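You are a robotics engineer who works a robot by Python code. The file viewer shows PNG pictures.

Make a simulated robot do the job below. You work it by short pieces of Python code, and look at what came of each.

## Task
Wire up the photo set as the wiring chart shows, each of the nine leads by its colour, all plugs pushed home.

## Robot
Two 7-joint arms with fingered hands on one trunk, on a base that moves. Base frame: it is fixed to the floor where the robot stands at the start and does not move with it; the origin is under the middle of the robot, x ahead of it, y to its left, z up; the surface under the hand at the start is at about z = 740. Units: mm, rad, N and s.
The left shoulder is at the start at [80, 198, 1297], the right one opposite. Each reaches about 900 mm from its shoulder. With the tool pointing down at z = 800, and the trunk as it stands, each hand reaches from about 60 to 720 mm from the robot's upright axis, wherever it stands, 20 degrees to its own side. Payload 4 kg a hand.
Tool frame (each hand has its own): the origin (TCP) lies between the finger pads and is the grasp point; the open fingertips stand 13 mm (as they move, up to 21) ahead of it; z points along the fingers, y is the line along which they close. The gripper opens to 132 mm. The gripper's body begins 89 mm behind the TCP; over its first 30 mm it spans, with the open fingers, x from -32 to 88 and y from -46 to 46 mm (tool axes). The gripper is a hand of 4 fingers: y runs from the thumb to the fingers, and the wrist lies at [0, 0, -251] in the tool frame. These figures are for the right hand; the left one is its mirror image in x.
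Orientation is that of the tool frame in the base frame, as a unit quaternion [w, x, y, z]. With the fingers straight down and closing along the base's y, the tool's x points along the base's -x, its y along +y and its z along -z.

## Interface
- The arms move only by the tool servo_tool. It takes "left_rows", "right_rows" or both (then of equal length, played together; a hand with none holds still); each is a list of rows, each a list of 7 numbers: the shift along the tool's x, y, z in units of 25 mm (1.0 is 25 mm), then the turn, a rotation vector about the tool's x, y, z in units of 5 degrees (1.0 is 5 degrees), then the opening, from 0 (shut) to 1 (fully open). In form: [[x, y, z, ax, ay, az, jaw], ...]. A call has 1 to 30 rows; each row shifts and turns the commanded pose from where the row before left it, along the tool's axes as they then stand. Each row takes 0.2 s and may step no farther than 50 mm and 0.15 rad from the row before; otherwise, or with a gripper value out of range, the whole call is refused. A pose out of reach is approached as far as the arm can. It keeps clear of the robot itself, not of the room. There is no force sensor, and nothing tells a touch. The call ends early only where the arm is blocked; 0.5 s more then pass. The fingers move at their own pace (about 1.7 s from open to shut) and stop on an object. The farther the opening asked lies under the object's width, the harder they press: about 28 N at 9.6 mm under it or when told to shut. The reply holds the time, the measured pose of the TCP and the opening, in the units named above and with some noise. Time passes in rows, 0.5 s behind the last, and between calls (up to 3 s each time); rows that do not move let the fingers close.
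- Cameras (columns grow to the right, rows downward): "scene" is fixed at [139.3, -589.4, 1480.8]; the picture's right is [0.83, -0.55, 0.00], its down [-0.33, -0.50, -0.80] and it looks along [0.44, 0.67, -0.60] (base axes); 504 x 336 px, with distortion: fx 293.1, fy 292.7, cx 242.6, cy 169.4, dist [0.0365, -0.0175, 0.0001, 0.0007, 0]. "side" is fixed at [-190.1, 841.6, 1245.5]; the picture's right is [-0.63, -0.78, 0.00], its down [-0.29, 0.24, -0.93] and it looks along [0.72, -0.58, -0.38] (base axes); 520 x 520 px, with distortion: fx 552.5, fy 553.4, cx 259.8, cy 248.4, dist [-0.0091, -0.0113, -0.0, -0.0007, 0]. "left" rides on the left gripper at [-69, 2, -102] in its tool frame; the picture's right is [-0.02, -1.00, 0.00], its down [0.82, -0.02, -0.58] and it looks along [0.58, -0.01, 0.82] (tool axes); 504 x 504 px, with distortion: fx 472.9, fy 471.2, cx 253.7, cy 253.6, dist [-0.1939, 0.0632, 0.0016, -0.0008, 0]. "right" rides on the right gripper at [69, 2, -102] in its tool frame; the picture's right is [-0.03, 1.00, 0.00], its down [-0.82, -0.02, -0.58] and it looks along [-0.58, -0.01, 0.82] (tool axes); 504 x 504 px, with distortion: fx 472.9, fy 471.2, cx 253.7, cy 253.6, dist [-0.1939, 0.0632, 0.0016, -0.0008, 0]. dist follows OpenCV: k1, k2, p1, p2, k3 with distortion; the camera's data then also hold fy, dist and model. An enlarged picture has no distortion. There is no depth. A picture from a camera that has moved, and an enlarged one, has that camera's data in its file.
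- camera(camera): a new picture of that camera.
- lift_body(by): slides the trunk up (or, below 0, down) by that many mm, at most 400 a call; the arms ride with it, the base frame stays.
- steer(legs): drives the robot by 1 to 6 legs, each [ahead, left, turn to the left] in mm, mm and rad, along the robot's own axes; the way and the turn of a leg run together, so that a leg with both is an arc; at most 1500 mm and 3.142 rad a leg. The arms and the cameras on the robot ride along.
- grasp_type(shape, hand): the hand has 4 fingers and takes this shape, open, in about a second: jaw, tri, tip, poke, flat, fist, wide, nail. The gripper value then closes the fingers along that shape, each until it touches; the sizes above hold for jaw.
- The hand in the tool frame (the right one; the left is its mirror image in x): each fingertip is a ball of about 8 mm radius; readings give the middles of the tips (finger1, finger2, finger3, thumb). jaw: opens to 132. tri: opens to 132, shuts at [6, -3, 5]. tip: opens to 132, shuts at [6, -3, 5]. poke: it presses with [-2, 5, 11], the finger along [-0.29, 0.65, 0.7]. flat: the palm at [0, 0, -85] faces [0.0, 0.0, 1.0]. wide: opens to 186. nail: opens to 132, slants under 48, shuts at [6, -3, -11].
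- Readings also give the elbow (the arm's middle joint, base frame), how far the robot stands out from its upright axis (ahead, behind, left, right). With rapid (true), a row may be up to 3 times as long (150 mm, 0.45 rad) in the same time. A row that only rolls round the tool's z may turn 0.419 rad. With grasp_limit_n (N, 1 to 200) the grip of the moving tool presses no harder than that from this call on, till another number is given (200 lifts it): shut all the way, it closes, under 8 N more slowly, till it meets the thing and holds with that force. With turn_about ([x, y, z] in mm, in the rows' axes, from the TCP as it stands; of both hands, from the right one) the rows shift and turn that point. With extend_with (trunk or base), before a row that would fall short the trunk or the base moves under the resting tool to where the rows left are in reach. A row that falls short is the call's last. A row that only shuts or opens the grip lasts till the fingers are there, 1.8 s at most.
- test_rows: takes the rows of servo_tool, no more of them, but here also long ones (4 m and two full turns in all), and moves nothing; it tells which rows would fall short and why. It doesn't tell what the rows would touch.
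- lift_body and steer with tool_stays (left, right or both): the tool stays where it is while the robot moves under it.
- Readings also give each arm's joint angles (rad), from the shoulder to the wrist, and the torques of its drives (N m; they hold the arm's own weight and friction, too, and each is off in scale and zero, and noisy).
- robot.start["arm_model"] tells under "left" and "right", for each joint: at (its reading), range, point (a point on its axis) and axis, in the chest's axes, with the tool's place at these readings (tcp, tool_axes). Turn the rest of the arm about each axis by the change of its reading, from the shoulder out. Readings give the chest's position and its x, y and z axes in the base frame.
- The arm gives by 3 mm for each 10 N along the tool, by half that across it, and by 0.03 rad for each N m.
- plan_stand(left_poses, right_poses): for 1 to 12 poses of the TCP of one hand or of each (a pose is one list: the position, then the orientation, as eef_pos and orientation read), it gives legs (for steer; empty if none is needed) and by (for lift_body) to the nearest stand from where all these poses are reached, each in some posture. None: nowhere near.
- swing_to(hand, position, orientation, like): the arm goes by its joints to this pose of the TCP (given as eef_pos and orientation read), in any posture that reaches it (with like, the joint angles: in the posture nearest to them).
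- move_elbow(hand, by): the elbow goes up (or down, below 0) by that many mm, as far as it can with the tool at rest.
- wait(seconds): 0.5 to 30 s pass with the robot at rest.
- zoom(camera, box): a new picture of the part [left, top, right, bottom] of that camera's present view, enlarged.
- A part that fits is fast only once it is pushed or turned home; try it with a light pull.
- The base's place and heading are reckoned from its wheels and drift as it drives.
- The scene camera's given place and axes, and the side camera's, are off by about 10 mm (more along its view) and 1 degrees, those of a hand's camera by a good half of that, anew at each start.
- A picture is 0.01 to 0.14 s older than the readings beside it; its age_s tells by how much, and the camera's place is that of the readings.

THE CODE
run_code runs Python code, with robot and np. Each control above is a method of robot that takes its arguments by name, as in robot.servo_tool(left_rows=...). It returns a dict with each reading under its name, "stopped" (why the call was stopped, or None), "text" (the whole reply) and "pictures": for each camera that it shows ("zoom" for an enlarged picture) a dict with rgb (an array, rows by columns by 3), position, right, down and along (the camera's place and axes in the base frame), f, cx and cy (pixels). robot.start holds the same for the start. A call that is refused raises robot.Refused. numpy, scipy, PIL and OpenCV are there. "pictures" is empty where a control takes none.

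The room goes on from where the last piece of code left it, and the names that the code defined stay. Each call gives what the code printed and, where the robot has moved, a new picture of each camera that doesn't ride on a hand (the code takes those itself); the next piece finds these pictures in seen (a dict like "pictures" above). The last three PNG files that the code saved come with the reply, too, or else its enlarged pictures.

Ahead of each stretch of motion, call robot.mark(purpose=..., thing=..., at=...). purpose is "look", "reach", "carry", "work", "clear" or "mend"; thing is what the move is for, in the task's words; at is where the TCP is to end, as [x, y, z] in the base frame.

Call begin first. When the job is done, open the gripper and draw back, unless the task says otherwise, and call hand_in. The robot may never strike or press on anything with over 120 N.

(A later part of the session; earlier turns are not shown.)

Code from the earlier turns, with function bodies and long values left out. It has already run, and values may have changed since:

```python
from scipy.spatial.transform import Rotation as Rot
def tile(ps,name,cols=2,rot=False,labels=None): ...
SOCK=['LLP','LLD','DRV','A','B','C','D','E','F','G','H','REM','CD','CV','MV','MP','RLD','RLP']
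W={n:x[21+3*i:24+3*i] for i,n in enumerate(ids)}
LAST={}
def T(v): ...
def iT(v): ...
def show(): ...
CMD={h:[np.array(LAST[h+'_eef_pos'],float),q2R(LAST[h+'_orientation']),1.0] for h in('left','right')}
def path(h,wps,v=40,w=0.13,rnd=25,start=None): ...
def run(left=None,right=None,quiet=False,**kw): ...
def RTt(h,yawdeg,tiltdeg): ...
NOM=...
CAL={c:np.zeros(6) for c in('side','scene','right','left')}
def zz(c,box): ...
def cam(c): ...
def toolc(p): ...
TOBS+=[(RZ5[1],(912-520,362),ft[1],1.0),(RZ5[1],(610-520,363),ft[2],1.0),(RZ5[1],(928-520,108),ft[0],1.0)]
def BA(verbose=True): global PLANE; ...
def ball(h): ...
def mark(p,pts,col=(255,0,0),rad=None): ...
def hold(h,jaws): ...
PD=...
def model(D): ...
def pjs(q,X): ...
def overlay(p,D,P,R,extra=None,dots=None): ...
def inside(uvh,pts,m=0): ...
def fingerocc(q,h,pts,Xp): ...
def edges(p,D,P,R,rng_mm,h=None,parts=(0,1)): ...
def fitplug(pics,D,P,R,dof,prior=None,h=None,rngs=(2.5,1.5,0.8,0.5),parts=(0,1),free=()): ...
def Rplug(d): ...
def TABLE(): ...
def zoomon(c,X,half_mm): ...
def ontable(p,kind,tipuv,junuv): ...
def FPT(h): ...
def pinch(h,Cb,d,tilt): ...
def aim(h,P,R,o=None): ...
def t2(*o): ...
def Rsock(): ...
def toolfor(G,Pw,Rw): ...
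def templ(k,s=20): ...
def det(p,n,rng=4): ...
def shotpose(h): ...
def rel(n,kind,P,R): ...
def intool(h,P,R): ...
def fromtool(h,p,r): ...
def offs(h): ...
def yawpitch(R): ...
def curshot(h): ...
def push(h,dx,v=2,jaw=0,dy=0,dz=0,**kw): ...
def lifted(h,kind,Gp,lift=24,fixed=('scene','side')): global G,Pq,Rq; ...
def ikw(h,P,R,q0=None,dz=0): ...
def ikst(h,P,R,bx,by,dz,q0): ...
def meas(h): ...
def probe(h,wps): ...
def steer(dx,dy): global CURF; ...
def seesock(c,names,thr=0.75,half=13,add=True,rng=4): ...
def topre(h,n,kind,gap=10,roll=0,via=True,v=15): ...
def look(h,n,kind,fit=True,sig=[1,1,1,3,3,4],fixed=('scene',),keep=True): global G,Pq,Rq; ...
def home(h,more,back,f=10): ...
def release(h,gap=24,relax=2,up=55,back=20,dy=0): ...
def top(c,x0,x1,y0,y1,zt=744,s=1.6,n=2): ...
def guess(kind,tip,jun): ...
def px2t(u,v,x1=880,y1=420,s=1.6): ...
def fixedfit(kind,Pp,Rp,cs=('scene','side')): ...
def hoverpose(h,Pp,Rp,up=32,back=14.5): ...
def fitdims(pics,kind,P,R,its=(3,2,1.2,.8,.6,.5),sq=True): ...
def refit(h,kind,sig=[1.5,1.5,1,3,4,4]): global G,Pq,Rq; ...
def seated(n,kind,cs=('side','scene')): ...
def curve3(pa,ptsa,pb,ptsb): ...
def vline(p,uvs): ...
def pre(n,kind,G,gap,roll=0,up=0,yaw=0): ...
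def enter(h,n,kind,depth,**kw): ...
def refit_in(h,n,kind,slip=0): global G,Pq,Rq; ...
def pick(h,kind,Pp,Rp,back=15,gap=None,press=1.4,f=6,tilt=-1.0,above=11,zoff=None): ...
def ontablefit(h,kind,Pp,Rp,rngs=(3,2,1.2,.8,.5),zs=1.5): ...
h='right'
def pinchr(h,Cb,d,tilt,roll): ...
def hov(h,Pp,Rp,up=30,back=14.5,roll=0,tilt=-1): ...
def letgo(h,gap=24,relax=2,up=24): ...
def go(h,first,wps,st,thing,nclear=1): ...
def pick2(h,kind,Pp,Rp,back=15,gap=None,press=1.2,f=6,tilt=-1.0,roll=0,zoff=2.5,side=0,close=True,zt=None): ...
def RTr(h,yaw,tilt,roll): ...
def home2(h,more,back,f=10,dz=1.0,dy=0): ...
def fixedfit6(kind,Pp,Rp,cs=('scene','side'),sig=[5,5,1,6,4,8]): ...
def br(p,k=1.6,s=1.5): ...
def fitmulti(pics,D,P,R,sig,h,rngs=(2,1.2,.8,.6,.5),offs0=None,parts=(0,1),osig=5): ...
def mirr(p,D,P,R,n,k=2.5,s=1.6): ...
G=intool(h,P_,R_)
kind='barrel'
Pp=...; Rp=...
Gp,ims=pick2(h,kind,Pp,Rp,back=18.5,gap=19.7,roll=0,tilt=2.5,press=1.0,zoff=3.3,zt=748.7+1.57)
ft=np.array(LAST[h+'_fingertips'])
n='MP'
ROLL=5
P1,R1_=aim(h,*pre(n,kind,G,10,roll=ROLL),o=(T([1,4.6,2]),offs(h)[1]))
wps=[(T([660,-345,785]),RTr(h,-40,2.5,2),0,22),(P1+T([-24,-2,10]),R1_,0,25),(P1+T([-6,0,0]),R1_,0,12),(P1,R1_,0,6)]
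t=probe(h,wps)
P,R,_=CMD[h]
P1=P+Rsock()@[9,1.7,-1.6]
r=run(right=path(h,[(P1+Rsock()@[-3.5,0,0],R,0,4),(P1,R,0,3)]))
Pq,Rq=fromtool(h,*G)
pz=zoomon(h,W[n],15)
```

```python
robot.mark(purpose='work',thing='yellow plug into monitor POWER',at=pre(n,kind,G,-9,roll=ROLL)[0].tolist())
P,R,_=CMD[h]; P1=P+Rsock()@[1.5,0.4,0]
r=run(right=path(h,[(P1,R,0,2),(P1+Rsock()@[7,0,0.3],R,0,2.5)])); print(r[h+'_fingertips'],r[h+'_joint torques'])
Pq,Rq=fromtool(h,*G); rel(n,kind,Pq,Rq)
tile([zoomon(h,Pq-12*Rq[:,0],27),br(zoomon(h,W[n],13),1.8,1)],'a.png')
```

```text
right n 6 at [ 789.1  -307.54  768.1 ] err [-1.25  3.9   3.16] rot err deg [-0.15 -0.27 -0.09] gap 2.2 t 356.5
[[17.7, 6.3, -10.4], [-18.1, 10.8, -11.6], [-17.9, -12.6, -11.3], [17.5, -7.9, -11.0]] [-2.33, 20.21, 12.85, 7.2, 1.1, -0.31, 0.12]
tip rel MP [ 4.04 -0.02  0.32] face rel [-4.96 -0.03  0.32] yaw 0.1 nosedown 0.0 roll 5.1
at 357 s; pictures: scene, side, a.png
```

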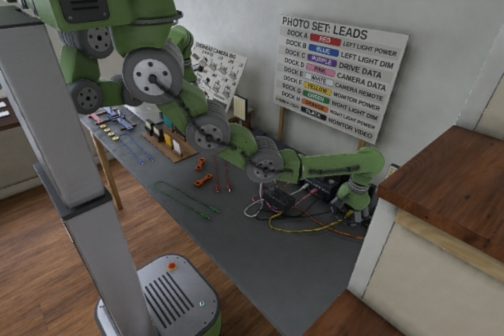

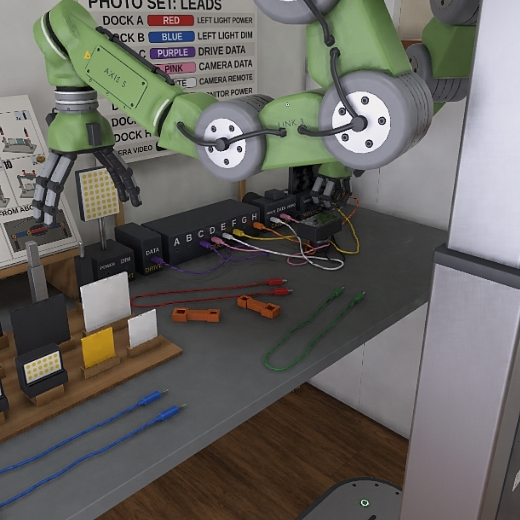

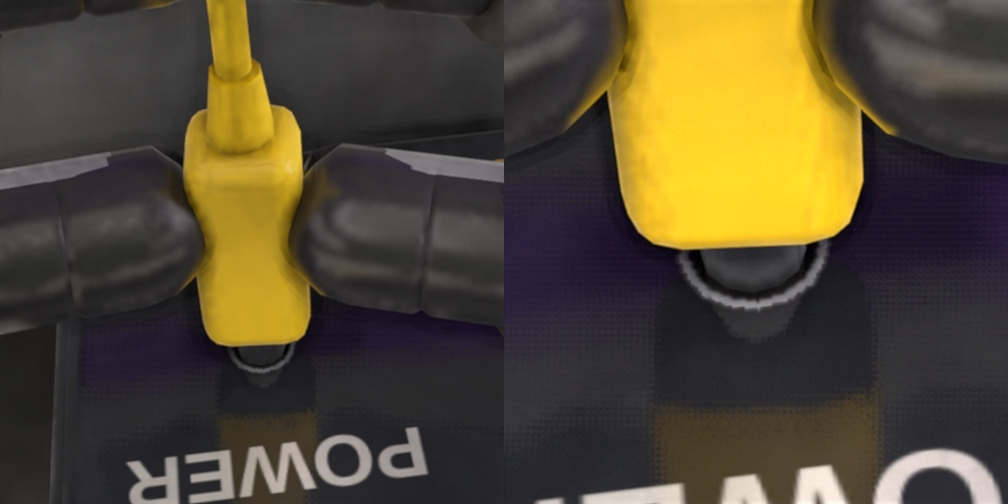

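```python
ims=home2(h,10,8.5,f=9,dz=0.7); tile([br(i,1.5,1) for i in ims+seated(n,kind)],'a.png',cols=2)
top('scene',360,880,-200,560,s=1.5).save('b.png'); show()
```

```text
right n 6 at [ 795.51 -306.82  768.  ] err [-4.83  4.65  2.36] rot err deg [ 0.07 -0.29 -0.09] gap 2.0 t 357.9
[[18.4, 5.9, -11.3], [-18.1, 10.8, -11.6], [-17.9, -12.6, -11.3], [17.5, -7.9, -11.0]] tq [-4.1, 24.06, 15.14, 9.02, 1.77, -1.16, 0.12]
right n 5 at [ 793.82 -306.64  768.  ] err [1.98 4.8  3.06] rot err deg [-0.17 -0.4   0.13] gap 2.0 t 359.0
[[18.4, 5.9, -11.3], [-18.1, 10.8, -11.6], [-18.4, -13.5, -11.1], [17.5, -7.9, -11.0]] tq [-0.23, 17.01, 11.07, 6.1, -0.06, 0.7, -0.02]
left [685.27 451.42 974.8 ] x [-1.   -0.01 -0.  ] z [ 0.  0. -1.] gap 131.8 q [ 0.26 -0.51  1.64  0.94  1.31 -2.88  2.62]
right [ 793.82 -306.64  768.  ] x [-1.    0.04 -0.04] z [ 0.04  0.09 -0.99] gap 2.0 q [0.57 0.62 0.08 0.87 2.62 1.92 0.42]
t 359.0 stopped None base [227.4, 181.2, 0.113] chest [232.1, 181.3, 1298.6]
at 359 s; pictures: scene, side, a.png, b.png
```

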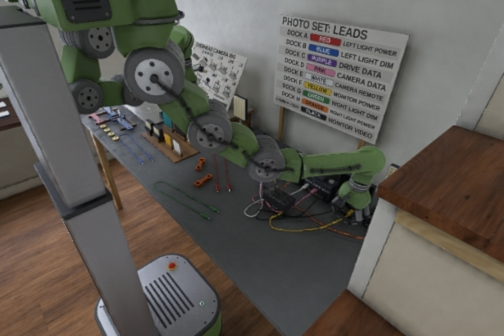

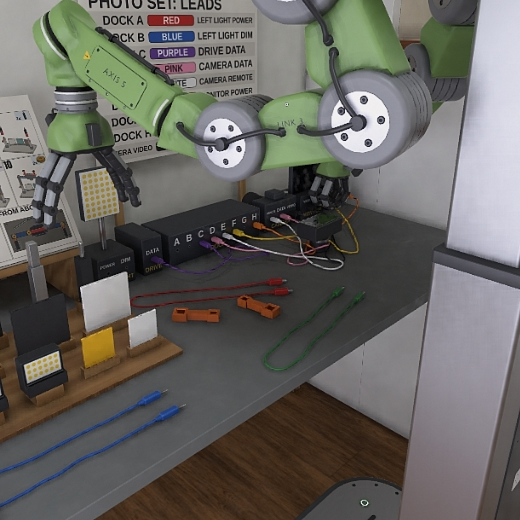

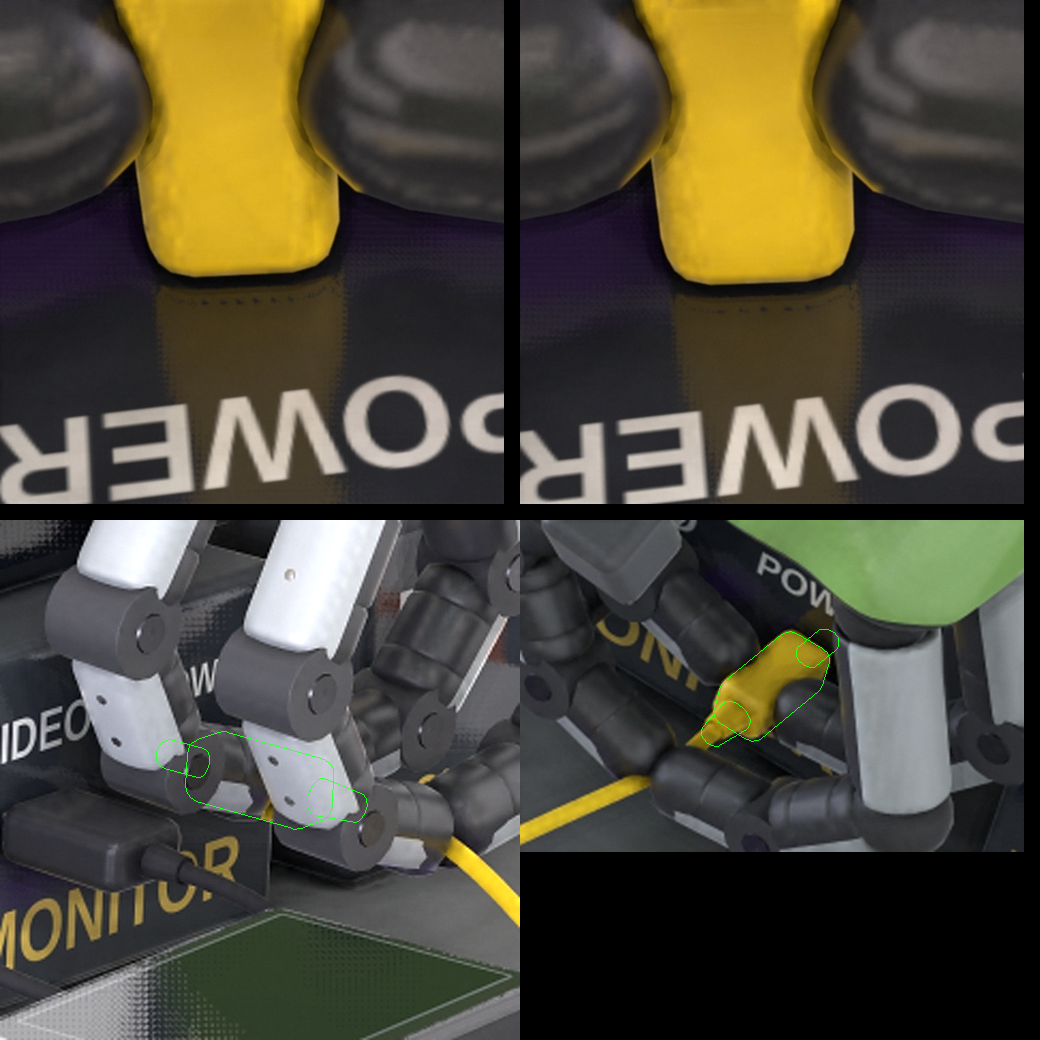

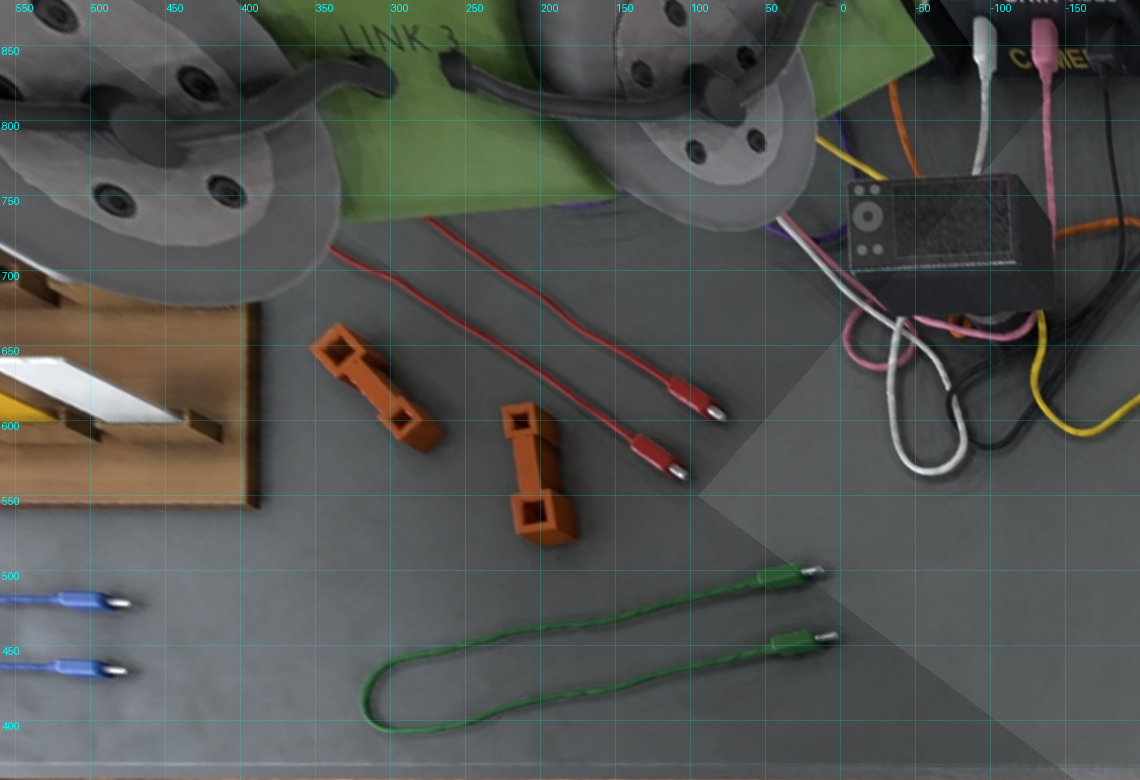

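```python
am=robot.start['arm_model']['left']
print({k:(v if k!='joints' else [np.round(j['range'],2) for j in v]) for k,v in am.items()} if isinstance(am,dict) else am)
def chain(h,poses,q0,bx,by,dz=0,steps=12):
    q=np.array(q0); prev=None
    for nm,P,yaw in poses:
        if prev is not None:
            for s_ in np.linspace(0,1,steps+1)[1:]:
                q,e=ikst(h,np.array(prev[0])+(np.array(P)-prev[0])*s_,RTt(h,prev[1]+(yaw-prev[1])*s_,0),bx,by,dz,q)
        else: q,e=ikst(h,P,RTt(h,yaw,0),bx,by,dz,q)
        print(h,nm,P,yaw,q,np.round(e,1)); prev=(np.array(P,float),yaw)
    return q
q=chain('left',[('now',[685,452,975],180),('m',[640,250,900],30),('r1',[626,120,737],-120),('LLP',[797,350,769],0),('r2',[585,143,737],-120),('A',[797,178,769],0)],LAST['left_joint angles'],245,156)
print(); q=chain('left',[('now',[685,452,975],180),('m',[640,250,900],210),('r1',[626,120,737],240)],LAST['left_joint angles'],245,156)
```

```text
{'at': [0.26162, -0.51662, 1.66278, 0.91595, 1.29154, -2.85815, 2.60072], 'range': [[-1.8675, 1.8675], [-1.15192, 2.16421], [-0.45379, 1.65806], [0.03491, 2.56563], [-2.86234, 2.86234], [-2.86234, 2.86234], [-3.00197, 3.00197]], 'point': [[77.5, 196.7, 100.4], [77.7, 196.7, 0.4], [-2.2, 175.4, -145.8], [160.1, 218.8, -181.8], [259.6, 245.5, -167.3], [436.1, 292.7, -69.1], [436.4, 292.9, -139.1]], 'axis': [[-0.0018, -0.0006, 1.0], [0.2587, -0.966, -0.0001], [0.2587, -0.966, -0.0001], [0.2587, -0.966, -0.0001], [-0.8508, -0.2278, -0.4735], [-0.7445, -0.4465, 0.4963], [-0.0038, -0.0023, 1.0]], 'slides': [False, False, False, False, False, False, False], 'tcp': [437.1, 293.3, -320.4], 'tool_axes': [[-1.0, 0.0007, -0.0038], [0.0007, 1.0, 0.0023], [0.0038, 0.0023, -1.0]]}
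left now [685, 452, 975] 180 [ 0.27 -0.5   1.65  0.9   1.3  -2.86  2.6 ] 0.0
left m [640, 250, 900] 30 [-0.31 -0.53  1.18  1.41  1.3  -2.86  0.56] 0.0
left r1 [626, 120, 737] -120 [-0.66  0.09  0.05  1.61  0.77 -2.19 -2.24] 0.0
left LLP [797, 350, 769] 0 [-0.01  0.36  0.09  1.28  0.75 -2.16 -0.81] 0.0
left r2 [585, 143, 737] -120 [-0.68 -0.05  0.07  1.76  0.79 -2.22 -2.2 ] 0.0
left A [797, 178, 769] 0 [-0.35  0.49  0.05  1.13  0.7  -2.07 -0.52] 0.0

left now [685, 452, 975] 180 [ 0.27 -0.5   1.65  0.9   1.3  -2.86  2.6 ] 0.0
left m [640, 250, 900] 210 [-0.22 -0.91  1.66  1.05  0.79 -2.15  3.  ] 43.3
left r1 [626, 120, 737] 240 [-0.38 -0.57  1.66  0.03  0.61 -1.19  3.  ] 113.5
at 359 s; pictures: none, as the robot has not moved
```

```python
g=20/132
first,w0,st=letgo('right',gap=20,relax=1.5)
Rp_=first+path('right',w0+[(T([750,-290,835]),RTr('right',-10,0,2),g,25),(T([625,-215,850]),RTr('right',-50,0,0),g,25)],start=st)
wl=[(T([672,350,962]),RTt('left',90,0),0.45,30),(T([660,265,880]),RTt('left',0,0),g,30)]
Lp_=path('left',wl,w=0.14)
t=probe('left',wl); print(t,len(Rp_),len(Lp_))
if t.startswith('every'):
    robot.mark(purpose='reach',thing='far plug of the red lead (left hand), right hand letting go of the yellow plug',at=wl[-1][0].tolist())
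    r=run(left=Lp_,right=Rp_,grasp_limit_n=6); print(r['left_joint angles'],r['left_fingertips'],r['right_fingertips'])
    zl=zz('left',[0,0,504,504]); zr=zz('right',[0,0,504,504])
    tile([br(zl,1.8,1.6),br(zr,1.8,1.6)],'a.png')
    seesock('left',SOCK,rng=9,add=False)
```

```text
every row is in reach 16 25
left n 25 at [658.38 267.85 882.2 ] err [-1.62  2.85  2.2 ] rot err deg [ 0.34 -0.13  0.34] gap 20.0 t 365.3
right n 25 at [ 624.85 -210.22  852.4 ] err [-0.15  4.78  2.4 ] rot err deg [-0.26  0.01  0.37] gap 20.9 t 365.3
[-0.264, -0.552, 1.239, 1.272, 1.033, -2.567, -0.271] [[-17.4, 18.2, -11.2], [18.1, 17.7, -10.9], [17.1, -17.9, -11.5], [-18.2, -18.5, -11.1]] [[18.4, 17.9, -10.9], [-17.2, 17.9, -10.8], [-17.4, -17.9, -10.9], [18.2, -17.7, -10.8]]
left sockets score(dy,dz): LLP:0.98(2.9,0.1) LLD:0.97(2.4,0.6) DRV:- A:- B:- C:-
at 365 s; pictures: scene, side, a.png
```

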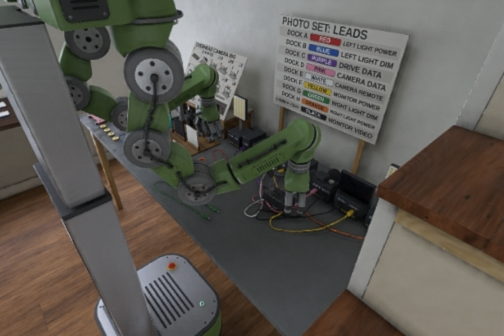

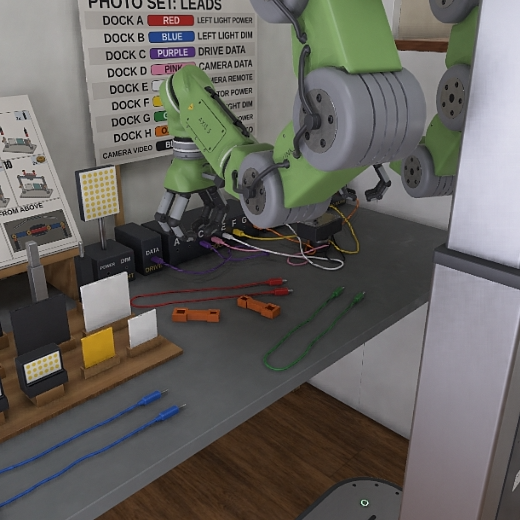

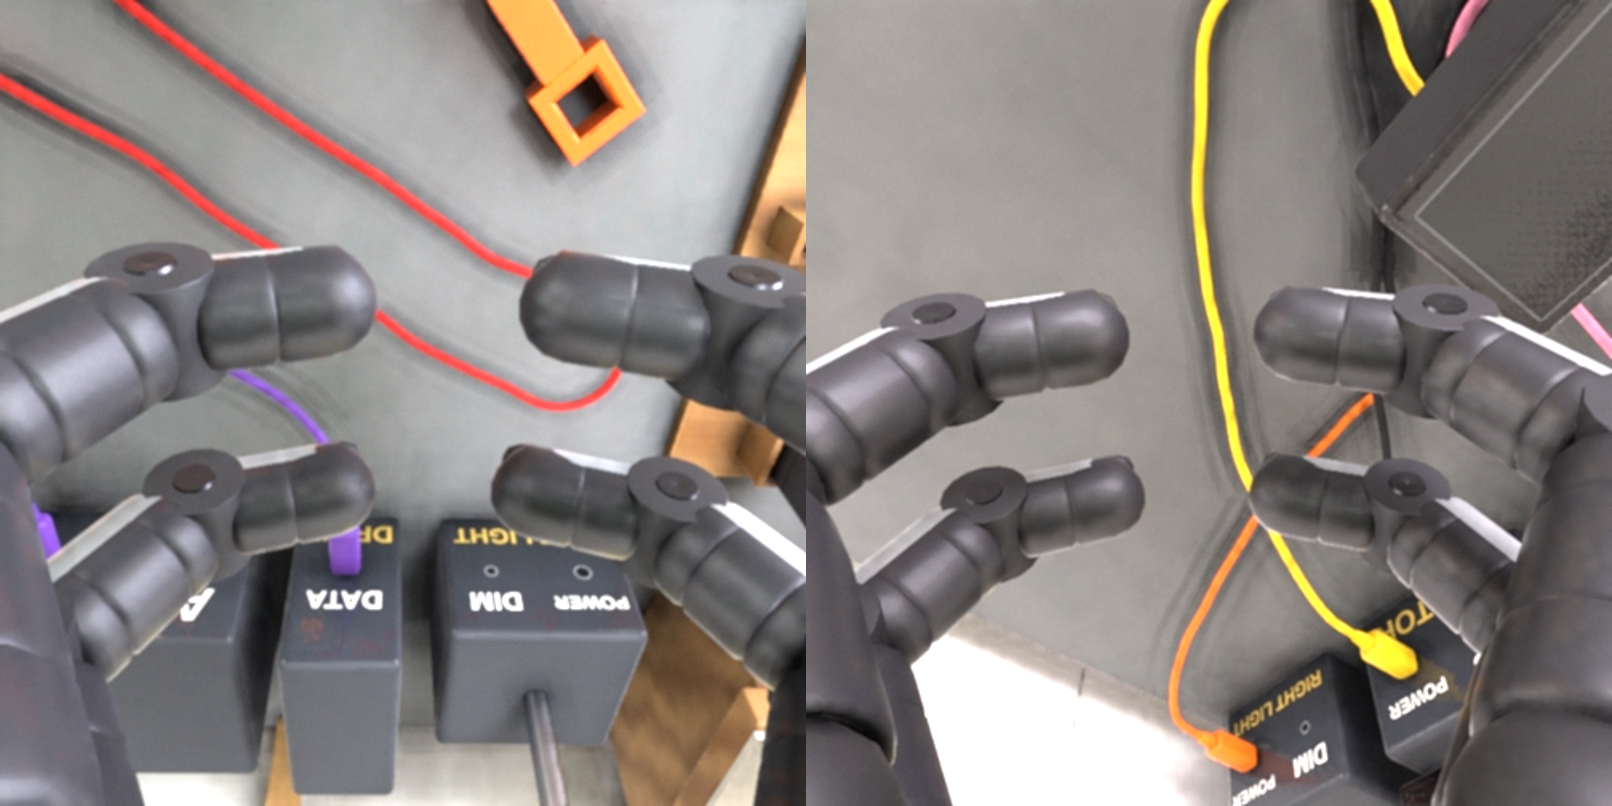

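```python
def toolray(c,p,uv):
    cc=CAL[c]; t,M=NOM[c]; o=t+M.T@cc[3:]; M2=Rot.from_rotvec(cc[:3]).as_matrix()@M
    return o,M2.T@np.array([(uv[0]-p['cx'])/p['f'],(uv[1]-p['cy'])/p['f'],1.])
sc_=lambda uv:((uv[0]+.5)/1.6-.5,(uv[1]+.5)/1.6-.5)
pairs=[((129,313),(756,276),27.5),((638,304),(150,264),27.5),((176,490),(677,486),-8.5),((599,483),(193,478),-8.5),
       ((323,338),(520,308),18),((448,330),(377,300),18),((339,497),(491,494),-18),((445,492),(375,490),-18)]
for ur,ul,x in pairs:
    o,d=toolray('right',zr,sc_(ur)); X=o+d*(x-o[0])/d[0]; print(X)
    TOBS.append(({k:zl[k] for k in('cam','f','cx','cy')},sc_(ul),[-X[0],X[1],X[2]],0.5))
seesock('left',SOCK,rng=9); BA(True); seesock('left',SOCK,add=False)
Pr1,Rr1=guess('barrel',(603,77),(627,121)); Pr1,Rr1,i1=fixedfit('barrel',Pr1,Rr1)
Pr2,Rr2=guess('barrel',(561,103),(588,145)); Pr2,Rr2,i2=fixedfit('barrel',Pr2,Rr2); tile(i1+i2,'a.png')
```

```text
[ 27.5  -39.37 -18.56]
[ 27.5   38.47 -19.17]
[ -8.5  -39.86 -18.87]
[ -8.5   37.71 -19.14]
[ 18.   -11.16 -10.52]
[18.   10.34 -8.6 ]
[-18.   -11.17 -11.18]
[-18.    10.18 -10.29]
left sockets score(dy,dz): LLP:0.98(2.9,0.1) LLD:0.97(2.4,0.6) DRV:- A:- B:- C:-
rms 0.38 plane 5.98 [830.14 776.72  -0.14] sd [0.64 0.9  0.79] FR {0: array([1.72, 1.06, 0.15]), 2: array([-0.93,  0.2 , -0.17]), 3: array([ 0.51, -1.04,  0.  ]), 4: array([-0.46, -0.47, -0.06])}
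side [ 0.38 -0.13  0.24] [-3.18 -7.94  9.77] sd [0.12 0.11 0.1 ] [2.64 2.53 2.45]
scene [-0.76 -0.97 -0.9 ] [  2.24   5.55 -18.2 ] sd [0.15 0.15 0.14] [3.09 3.39 2.01]
right [-0.29 -0.34  0.06] [  1.6    1.62 -10.81] sd [0.13 0.12 0.09] [0.51 0.59 0.92]
left [ 0.28 -0.43  0.07] [-5.39  3.17  5.24] sd [0.21 0.18 0.16] [0.41 0.45 0.52]
worst [('side', None, 'MV', 1.0), ('scene', None, 'CV', 1.0), ('scene', None, 'Uj', 1.0), ('scene', None, 'Ut', 1.0), ('scene', None, 'g1', 1.0)] tool [ 0.12  0.4   0.15 -0.03 -0.01  0.51 -1.06  0.38 -0.47  0.15  1.75 -0.14  1.25  0.02 -0.53  0.43 -1.34  0.03  0.79 -0.2  -0.71 -0.74]
left sockets score(dy,dz): LLP:0.98(-0.0,0.1) LLD:0.97(-0.0,-0.0) DRV:- A:- B:- C:-
fit d [ 6.63  0.86 -0.   -0.    0.   -4.59] sd [0.08 0.19 0.01 0.01 0.01 0.72] n [3, 118] medres 0.13
plug [606.11  80.92 745.86] yaw -123.0 nosedown 0.0 roll -0.0
fit d [ 5.63  3.61  0.   -0.    0.   -2.71] sd [0.08 0.19 0.01 0.01 0.01 0.69] n [19, 118] medres 0.19
plug [567.19 105.95 745.86] yaw -125.2 nosedown 0.0 roll -0.0
at 365 s; pictures: a.png
```

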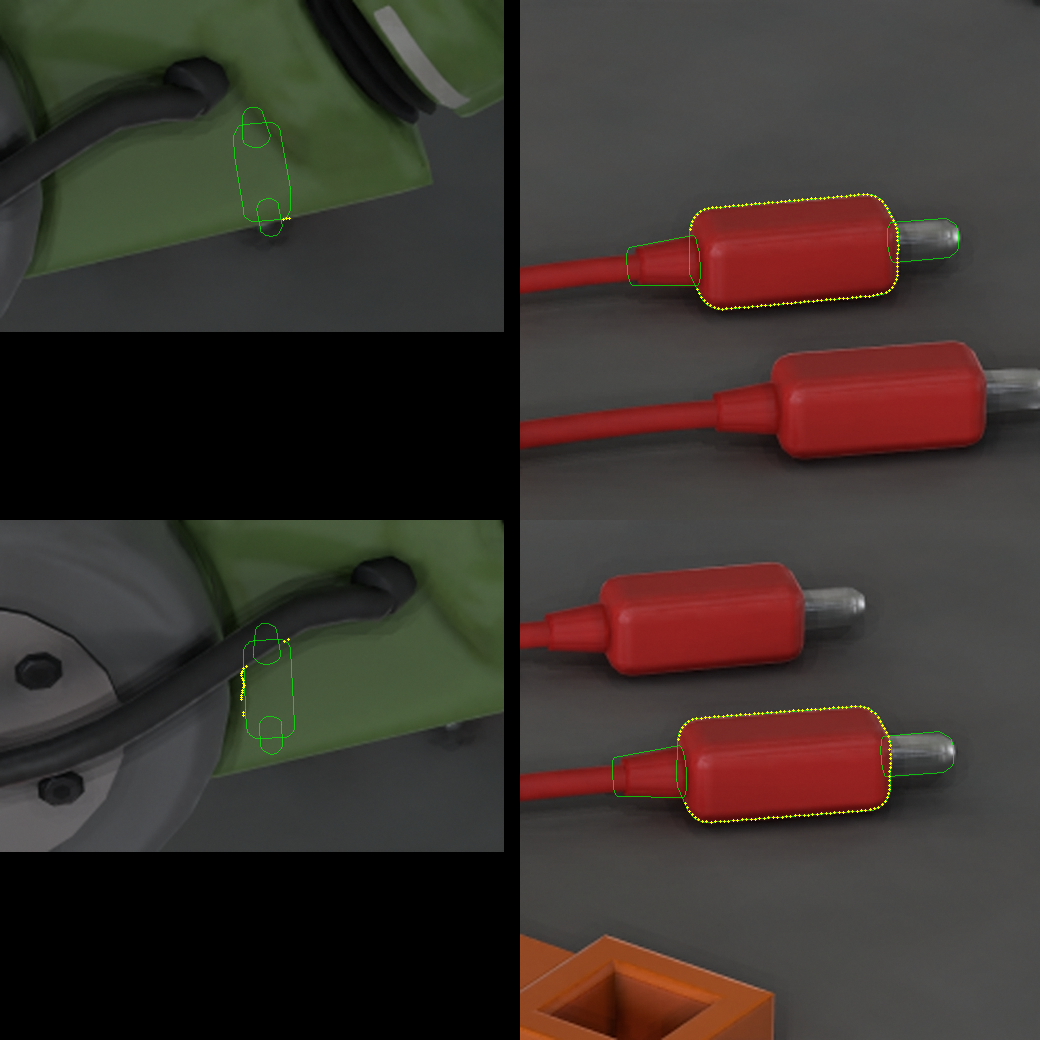

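```python
h='left'; kind='barrel'; Pp,Rp=Pr1.copy(),Rr1.copy()
Ph,Rh=aim(h,*hov(h,Pp,Rp,up=30,back=19,roll=-5,tilt=1.5))
wps=[(T([632,135,830]),RTr(h,-100,1,-4),g,30),(Ph+[0,0,14],Rh,g,25),(Ph,Rh,g,12)]
t=probe(h,wps); print(t)
if t.startswith('every'):
    robot.mark(purpose='reach',thing='far plug of the red lead',at=Ph.tolist())
    r=run(left=path(h,wps,w=0.14)); print(r[h+'_joint torques'],r[h+'_joint angles'],r[h+'_fingertips'],iT(r[h+'_elbow']))
    Pp,Rp,ims=ontablefit(h,kind,Pp,Rp); print(intool(h,Pp,Rp)[0],offs(h)[0])
    tile([ims[0],cam(h)],'a.png',cols=2)
```

```text
every row is in reach
left n 19 at [626.42 114.41 764.  ] err [-0.91  4.13  0.07] rot err deg [ 0.   -0.03  0.38] gap 20.0 t 369.3
[-0.35, 8.74, 15.46, 8.88, -0.03, 0.09, 0.14] [-0.658, -0.012, 0.436, 1.346, 0.915, -2.351, -2.183] [[-17.4, 18.2, -11.2], [18.1, 17.7, -10.9], [17.1, -17.9, -11.5], [-18.2, -18.5, -11.1]] [402.14 293.38 991.6 ]
fit d [-2.53 -1.5   0.   -0.    0.   -0.35] sd [0.08 0.07 0.01 0.01 0.01 0.23] n [137] medres 0.29
fit d [-0.01  0.    0.01 -0.    0.    0.01] sd [0.36 0.07 0.4  0.01 0.01 0.23] n [137] medres 0.34
plug [606.25  83.87 745.87] yaw -123.3 nosedown 0.0 roll -0.0 bench seems at 739.9
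[34.91 -1.14 19.23] [-1.63  2.92  0.07]
at 369 s; pictures: scene, side, a.png
```

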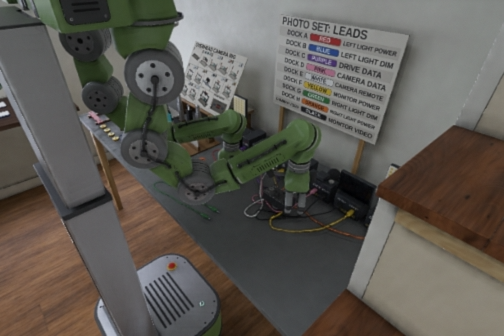

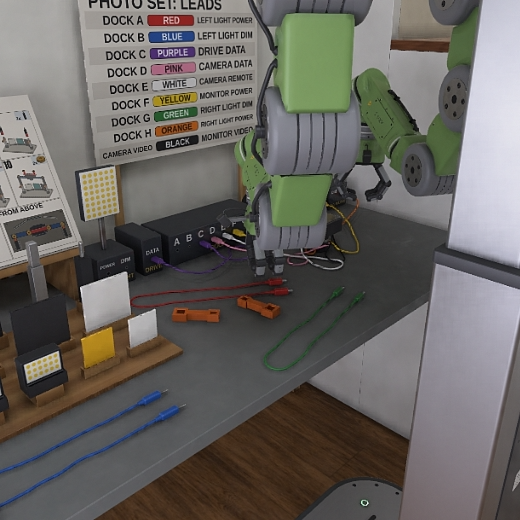

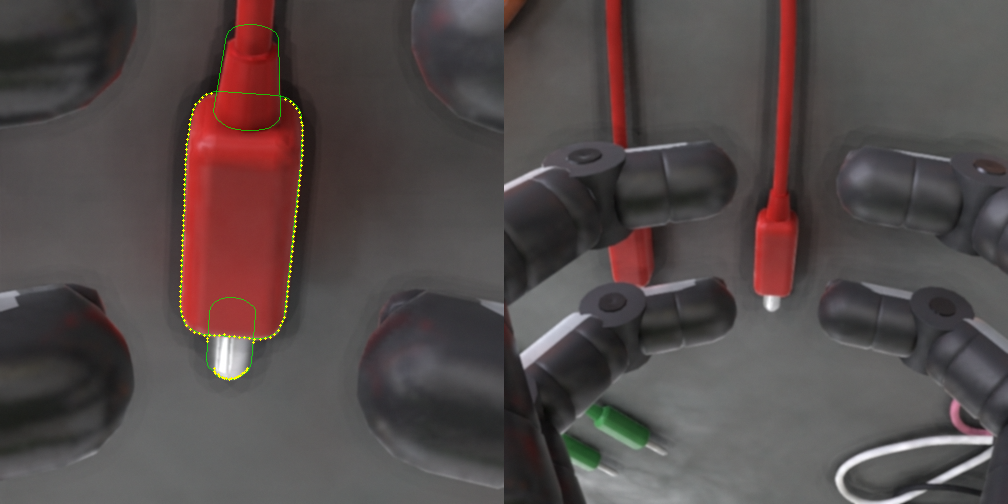

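```python
robot.mark(purpose='reach',thing='far plug of the red lead',at=(Pp-37*Rp[:,0]).tolist())
Gp,ims=pick2(h,kind,Pp,Rp,back=18.5,gap=20,roll=-5,tilt=1.5,press=1.0,zoff=0.2,zt=748.7+0.95,close=False); print(Gp[0])
P_,R_,i2=ontablefit(h,kind,Pp,Rp); print(intool(h,P_,R_)[0])
tile([zoomon(h,Pp-28*Rp[:,0],45),i2[0],br(zoomon('side',Pp-25*Rp[:,0],45),1.4,1)],'a.png',cols=3)
```

```text
cmd [626.67 111.54 737.96]
left n 5 at [624.59 115.11 740.5 ] err [-2.08  3.57  2.54] rot err deg [0.4  0.06 0.15] gap 20.0 t 370.5
[[-17.4, 18.2, -11.2], [18.1, 17.7, -10.9], [17.1, -17.9, -11.5], [-18.2, -18.5, -11.1]] [-0.08, 8.81, 14.34, 7.3, 0.09, -0.07, 0.21] ball z 752.0
[36.36 -0.46 -5.82]
fit d [ 3.   -0.34  0.   -0.    0.   -0.17] sd [0.1  0.06 0.01 0.01 0.01 0.21] n [146] medres 0.72
fit d [-1.52  0.01  1.38 -0.    0.    0.07] sd [0.36 0.05 0.32 0.01 0.01 0.18] n [147] medres 0.27
plug [605.16  82.81 747.24] yaw -123.4 nosedown 0.0 roll -0.0 bench seems at 741.2
[36.7  -0.9  -6.08]
at 370 s; pictures: scene, side, a.png
```

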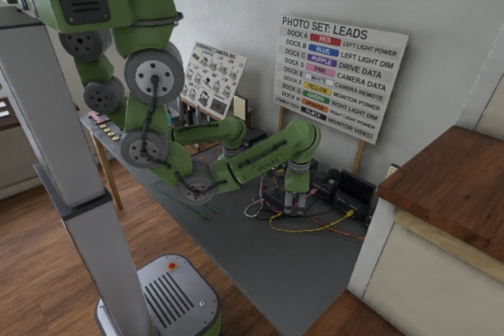

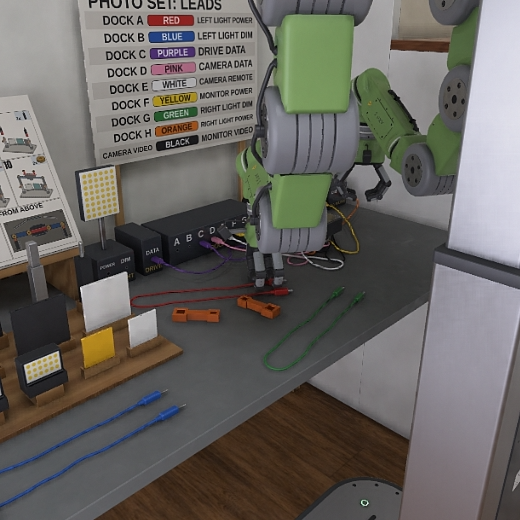

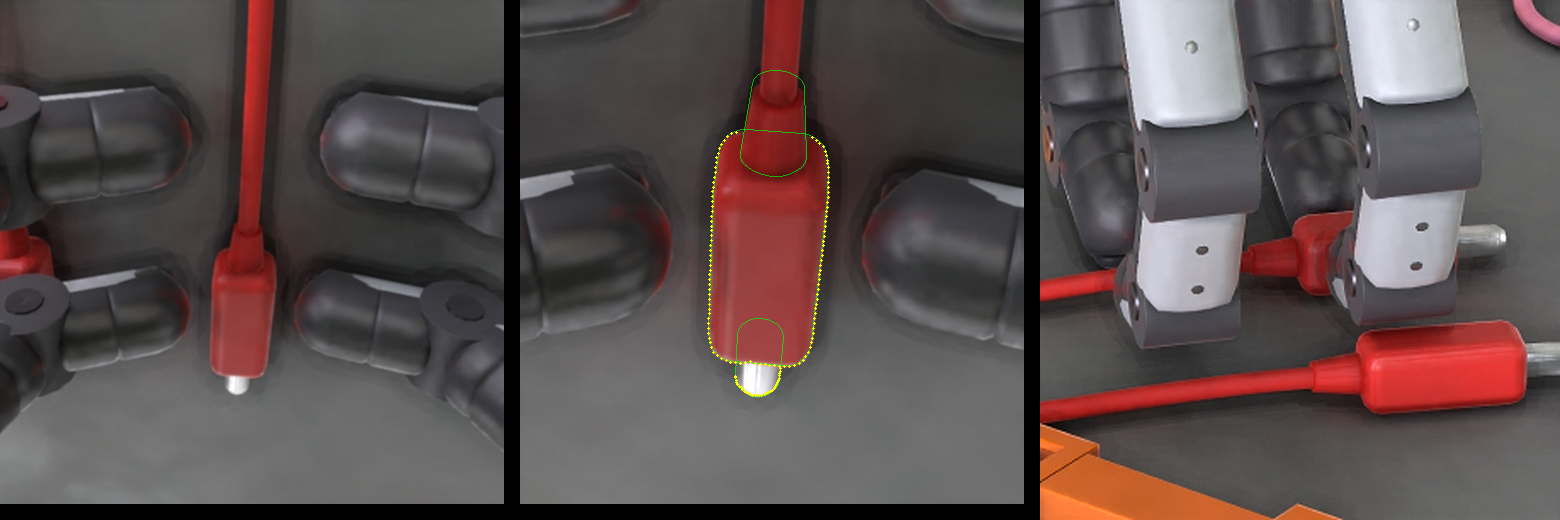

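```python
r=run(left=hold(h,[0,0,0,0]),quiet=True,grasp_limit_n=6); print(r[h+'_fingertips'],r[h+'_joint torques'])
ft=np.array(LAST[h+'_fingertips']); print(ft[1,1]-ft[2,1]); Gp=(np.array([36.7,0,-6.5]),Gp[1])
if 21<ft[1,1]-ft[2,1]<28:
    robot.mark(purpose='carry',thing='far plug of the red lead',at=(CMD[h][0]+[0,0,26]).tolist())
    lifted(h,kind,Gp,lift=26,fixed=('side',)); print(yawpitch(Rq), np.degrees(Rot.from_matrix(G[1]).as_euler('ZYX')))
else: tile([zoomon(h,Pp-28*Rp[:,0],45)],'a.png')
```

```text
[[-18.0, 6.3, -10.0], [17.6, 11.9, -11.4], [19.3, -12.4, -10.7], [-17.6, -7.7, -9.0]] [-0.1, 8.16, 13.01, 6.94, 0.04, -0.03, 0.16]
24.3
left n 5 at [623.86 114.88 765.  ] err [-2.81  3.35  1.04] rot err deg [ 0.25 -0.14  0.16] gap 0.9 t 373.6
[[-18.0, 6.3, -10.0], [17.6, 11.9, -11.4], [19.3, -12.4, -10.7], [-17.6, -7.7, -9.0]]
fit d [-0.24  0.59  0.54 -2.8  -1.76 -0.32] sd [0.47 0.06 0.39 1.29 0.68 0.23] n [99] medres 0.14
in tool [36.48 -0.54 -7.1 ] expected [36.7  0.  -6.5] turn [-2.8  -1.76 -0.32]
yaw -123.8 nosedown -1.5 roll -2.8 [   0.43    0.24 -177.8 ]
at 374 s; pictures: scene, side, a.png
```

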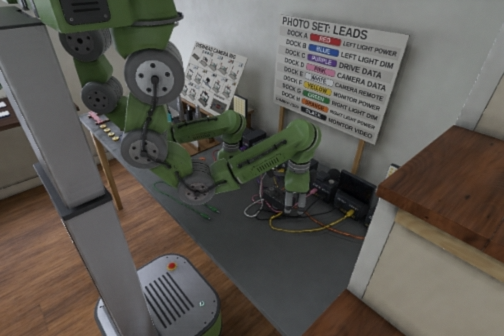

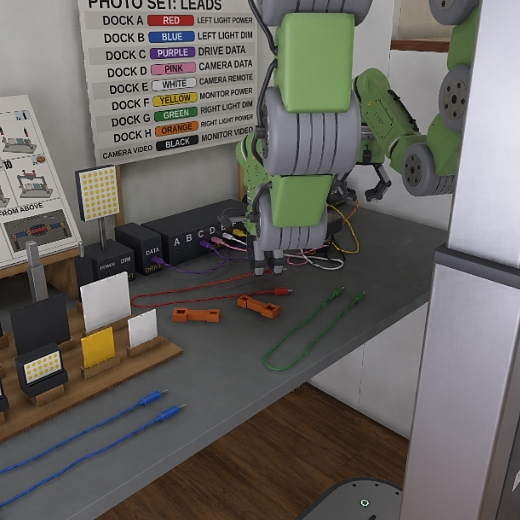

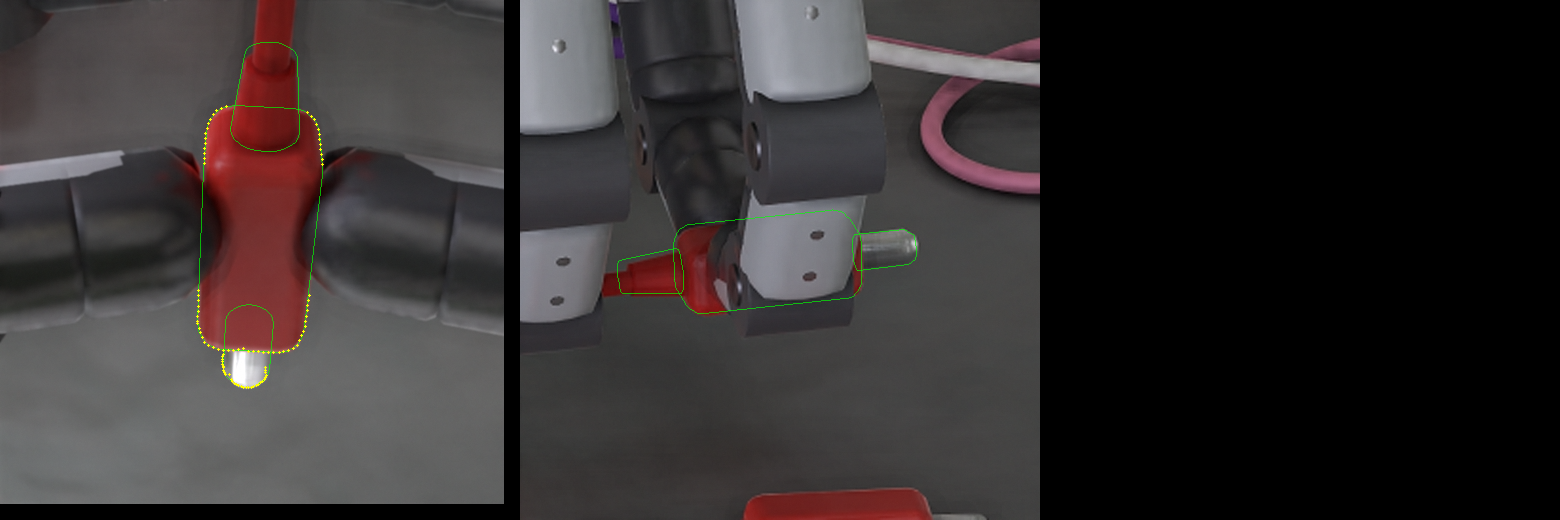

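```python
n='LLP'; ROLL=2
P1,R1_=aim(h,*pre(n,kind,G,10,roll=ROLL),o=(T([-1.5,3,1.5]),offs(h)[1]))
wps=[(T([700,125,800]),RTr(h,-75,1,-3),0,22),(T([745,230,800]),RTr(h,-20,0,0),0,22),(T([752,335,785]),RTr(h,0,0,0),0,22),(P1+T([-7,0,1]),R1_,0,12),(P1,R1_,0,6)]
t=probe(h,wps); print(t, iT(P1))
if t.startswith('every'):
    robot.mark(purpose='carry',thing='red plug to left light POWER',at=P1.tolist())
    r=run(left=path(h,wps)); print(r[h+'_fingertips'],r[h+'_joint angles'],r[h+'_joint torques'])
    seesock(h,SOCK,rng=6,add=False)
    look(h,n,kind,fixed=('side',),sig=[1,1,1,3,5,4])
    tile([br(zoomon('side',T([680,260,750]),150),1.4,1.5),cam(h)],'b.png')
```

```text
every row is in reach [777.45 346.63 768.29]
left n 24 at [775.22 350.72 768.5 ] err [-2.23  4.09  0.21] rot err deg [ 0.23 -0.03  0.11] gap 0.9 t 378.7
[[-18.0, 6.3, -10.0], [17.6, 11.9, -11.4], [19.3, -12.4, -10.7], [-17.6, -7.7, -9.0]] [-0.012, 0.082, 0.555, 1.07, 0.733, -2.121, -0.829] [-0.56, 10.5, 17.03, 9.02, -0.07, 0.07, 0.13]
left sockets score(dy,dz): LLP:0.90(0.6,-0.1) LLD:0.93(0.7,-0.0)
left sockets score(dy,dz): LLP:0.89(0.6,-0.1) LLD:0.93(0.7,-0.0)
fit d [-0.15 -0.03  0.26 -0.27  0.14 -0.05] sd [0.43 0.07 0.38 1.27 0.7  0.21] n [105] medres 0.12
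tip rel LLP [-11.16  -0.79  -0.97] face rel [-20.16  -0.77  -0.93] yaw -0.1 nosedown 0.3 roll 1.7
in tool [36.33 -0.5  -7.35] was [36.48 -0.54 -7.1 ]
at 379 s; pictures: scene, side, a.png, b.png
```

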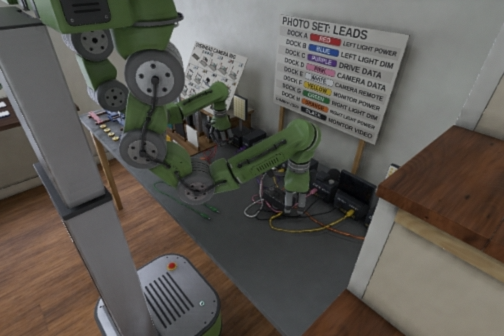

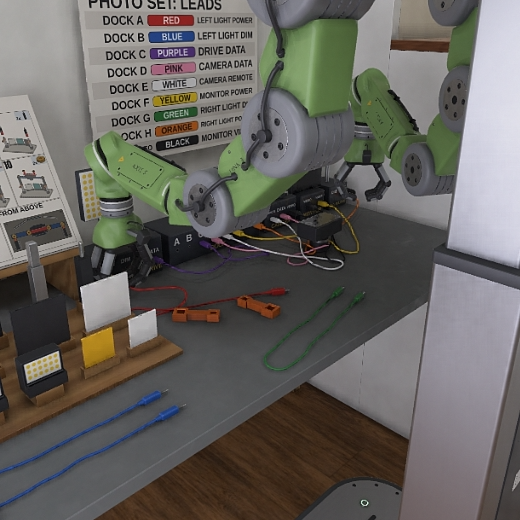

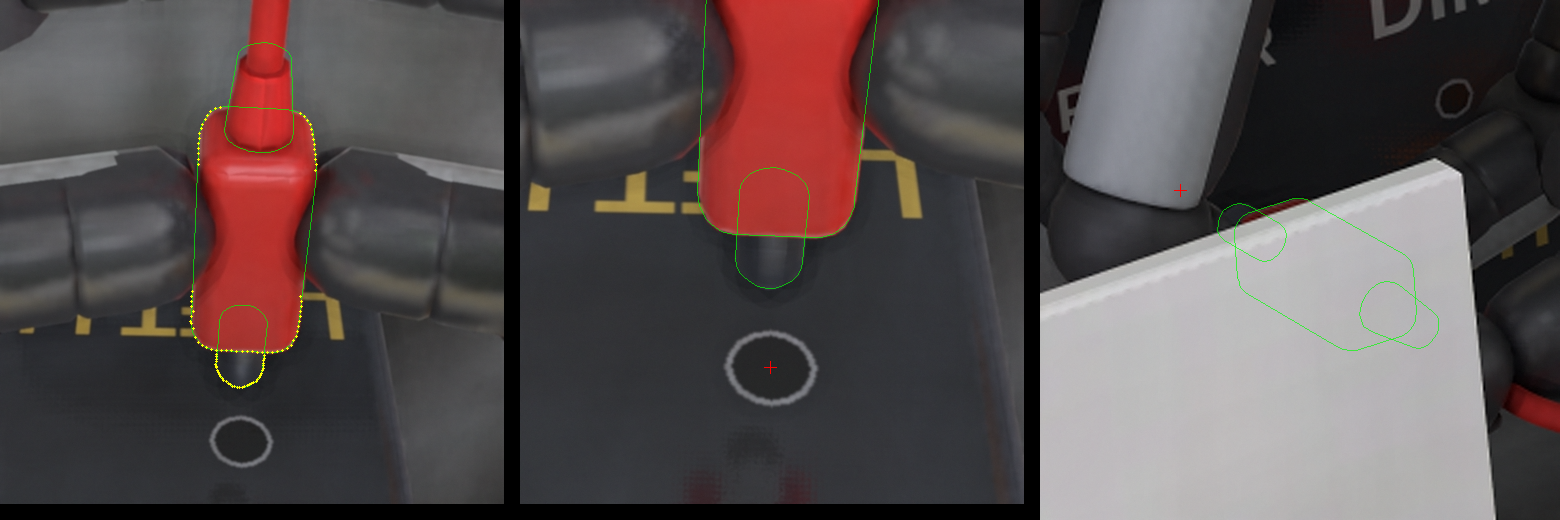

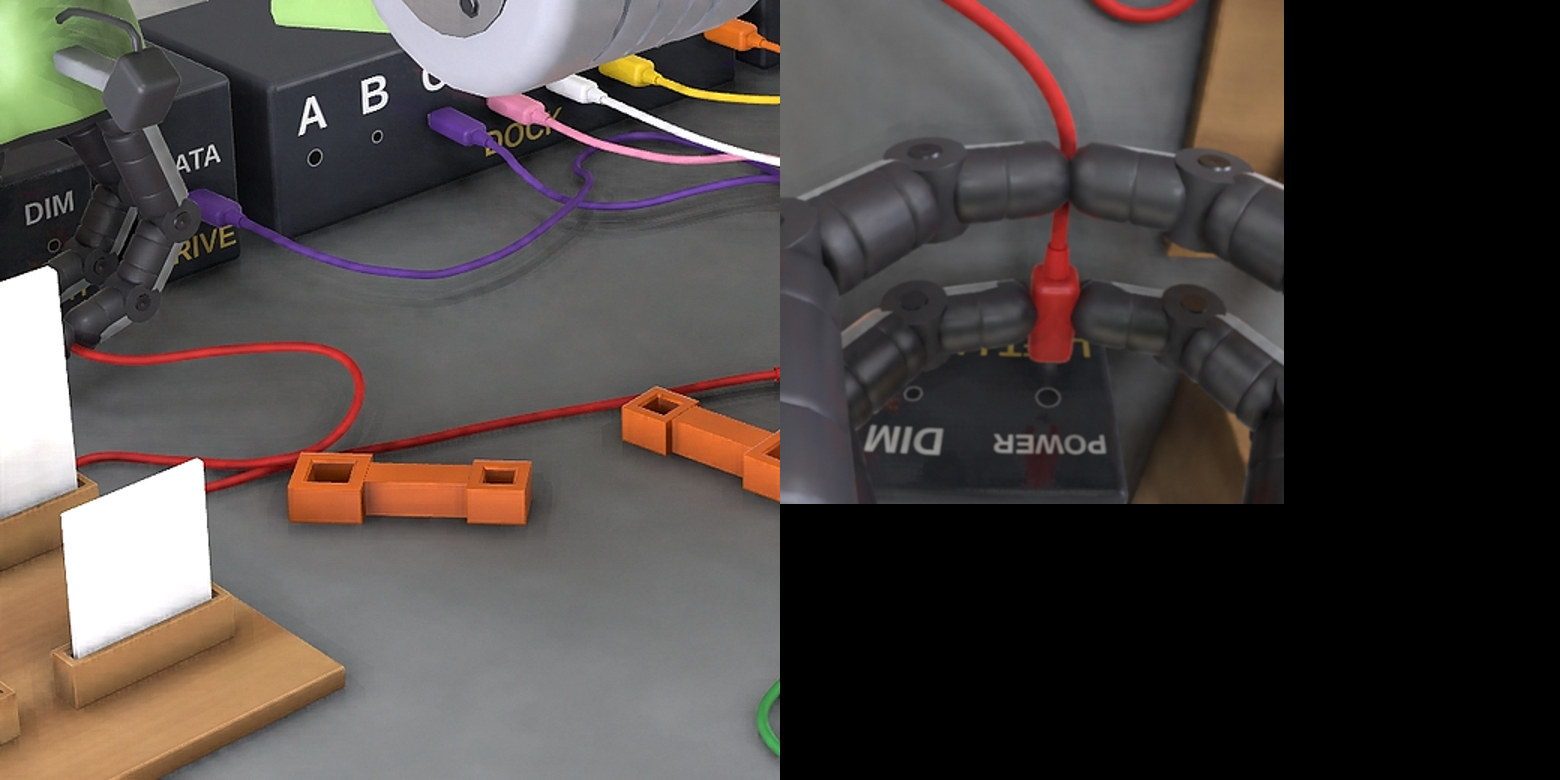

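```python
ims=enter(h,n,kind,6.5,roll=ROLL); tile([ims[0],br(zoomon(h,W[n],13),1.8,1)],'a.png',cols=2)
```

```text
left n 8 at [789.61 350.76 768.5 ] err [-5.54  3.46 -0.55] rot err deg [-0.04  0.23  0.01] gap 0.9 t 380.4
tq [-0.14, 13.76, 19.07, 10.22, -0.03, 0.82, 0.1] [[-18.0, 6.3, -10.0], [17.6, 11.9, -11.4], [19.3, -12.4, -10.7], [-17.6, -7.7, -9.0]]
tip rel LLP [ 3.28 -0.31 -1.05] face rel [-5.72 -0.3  -1.  ] yaw -0.1 nosedown 0.3 roll 1.7
at 380 s; pictures: scene, side, a.png
```

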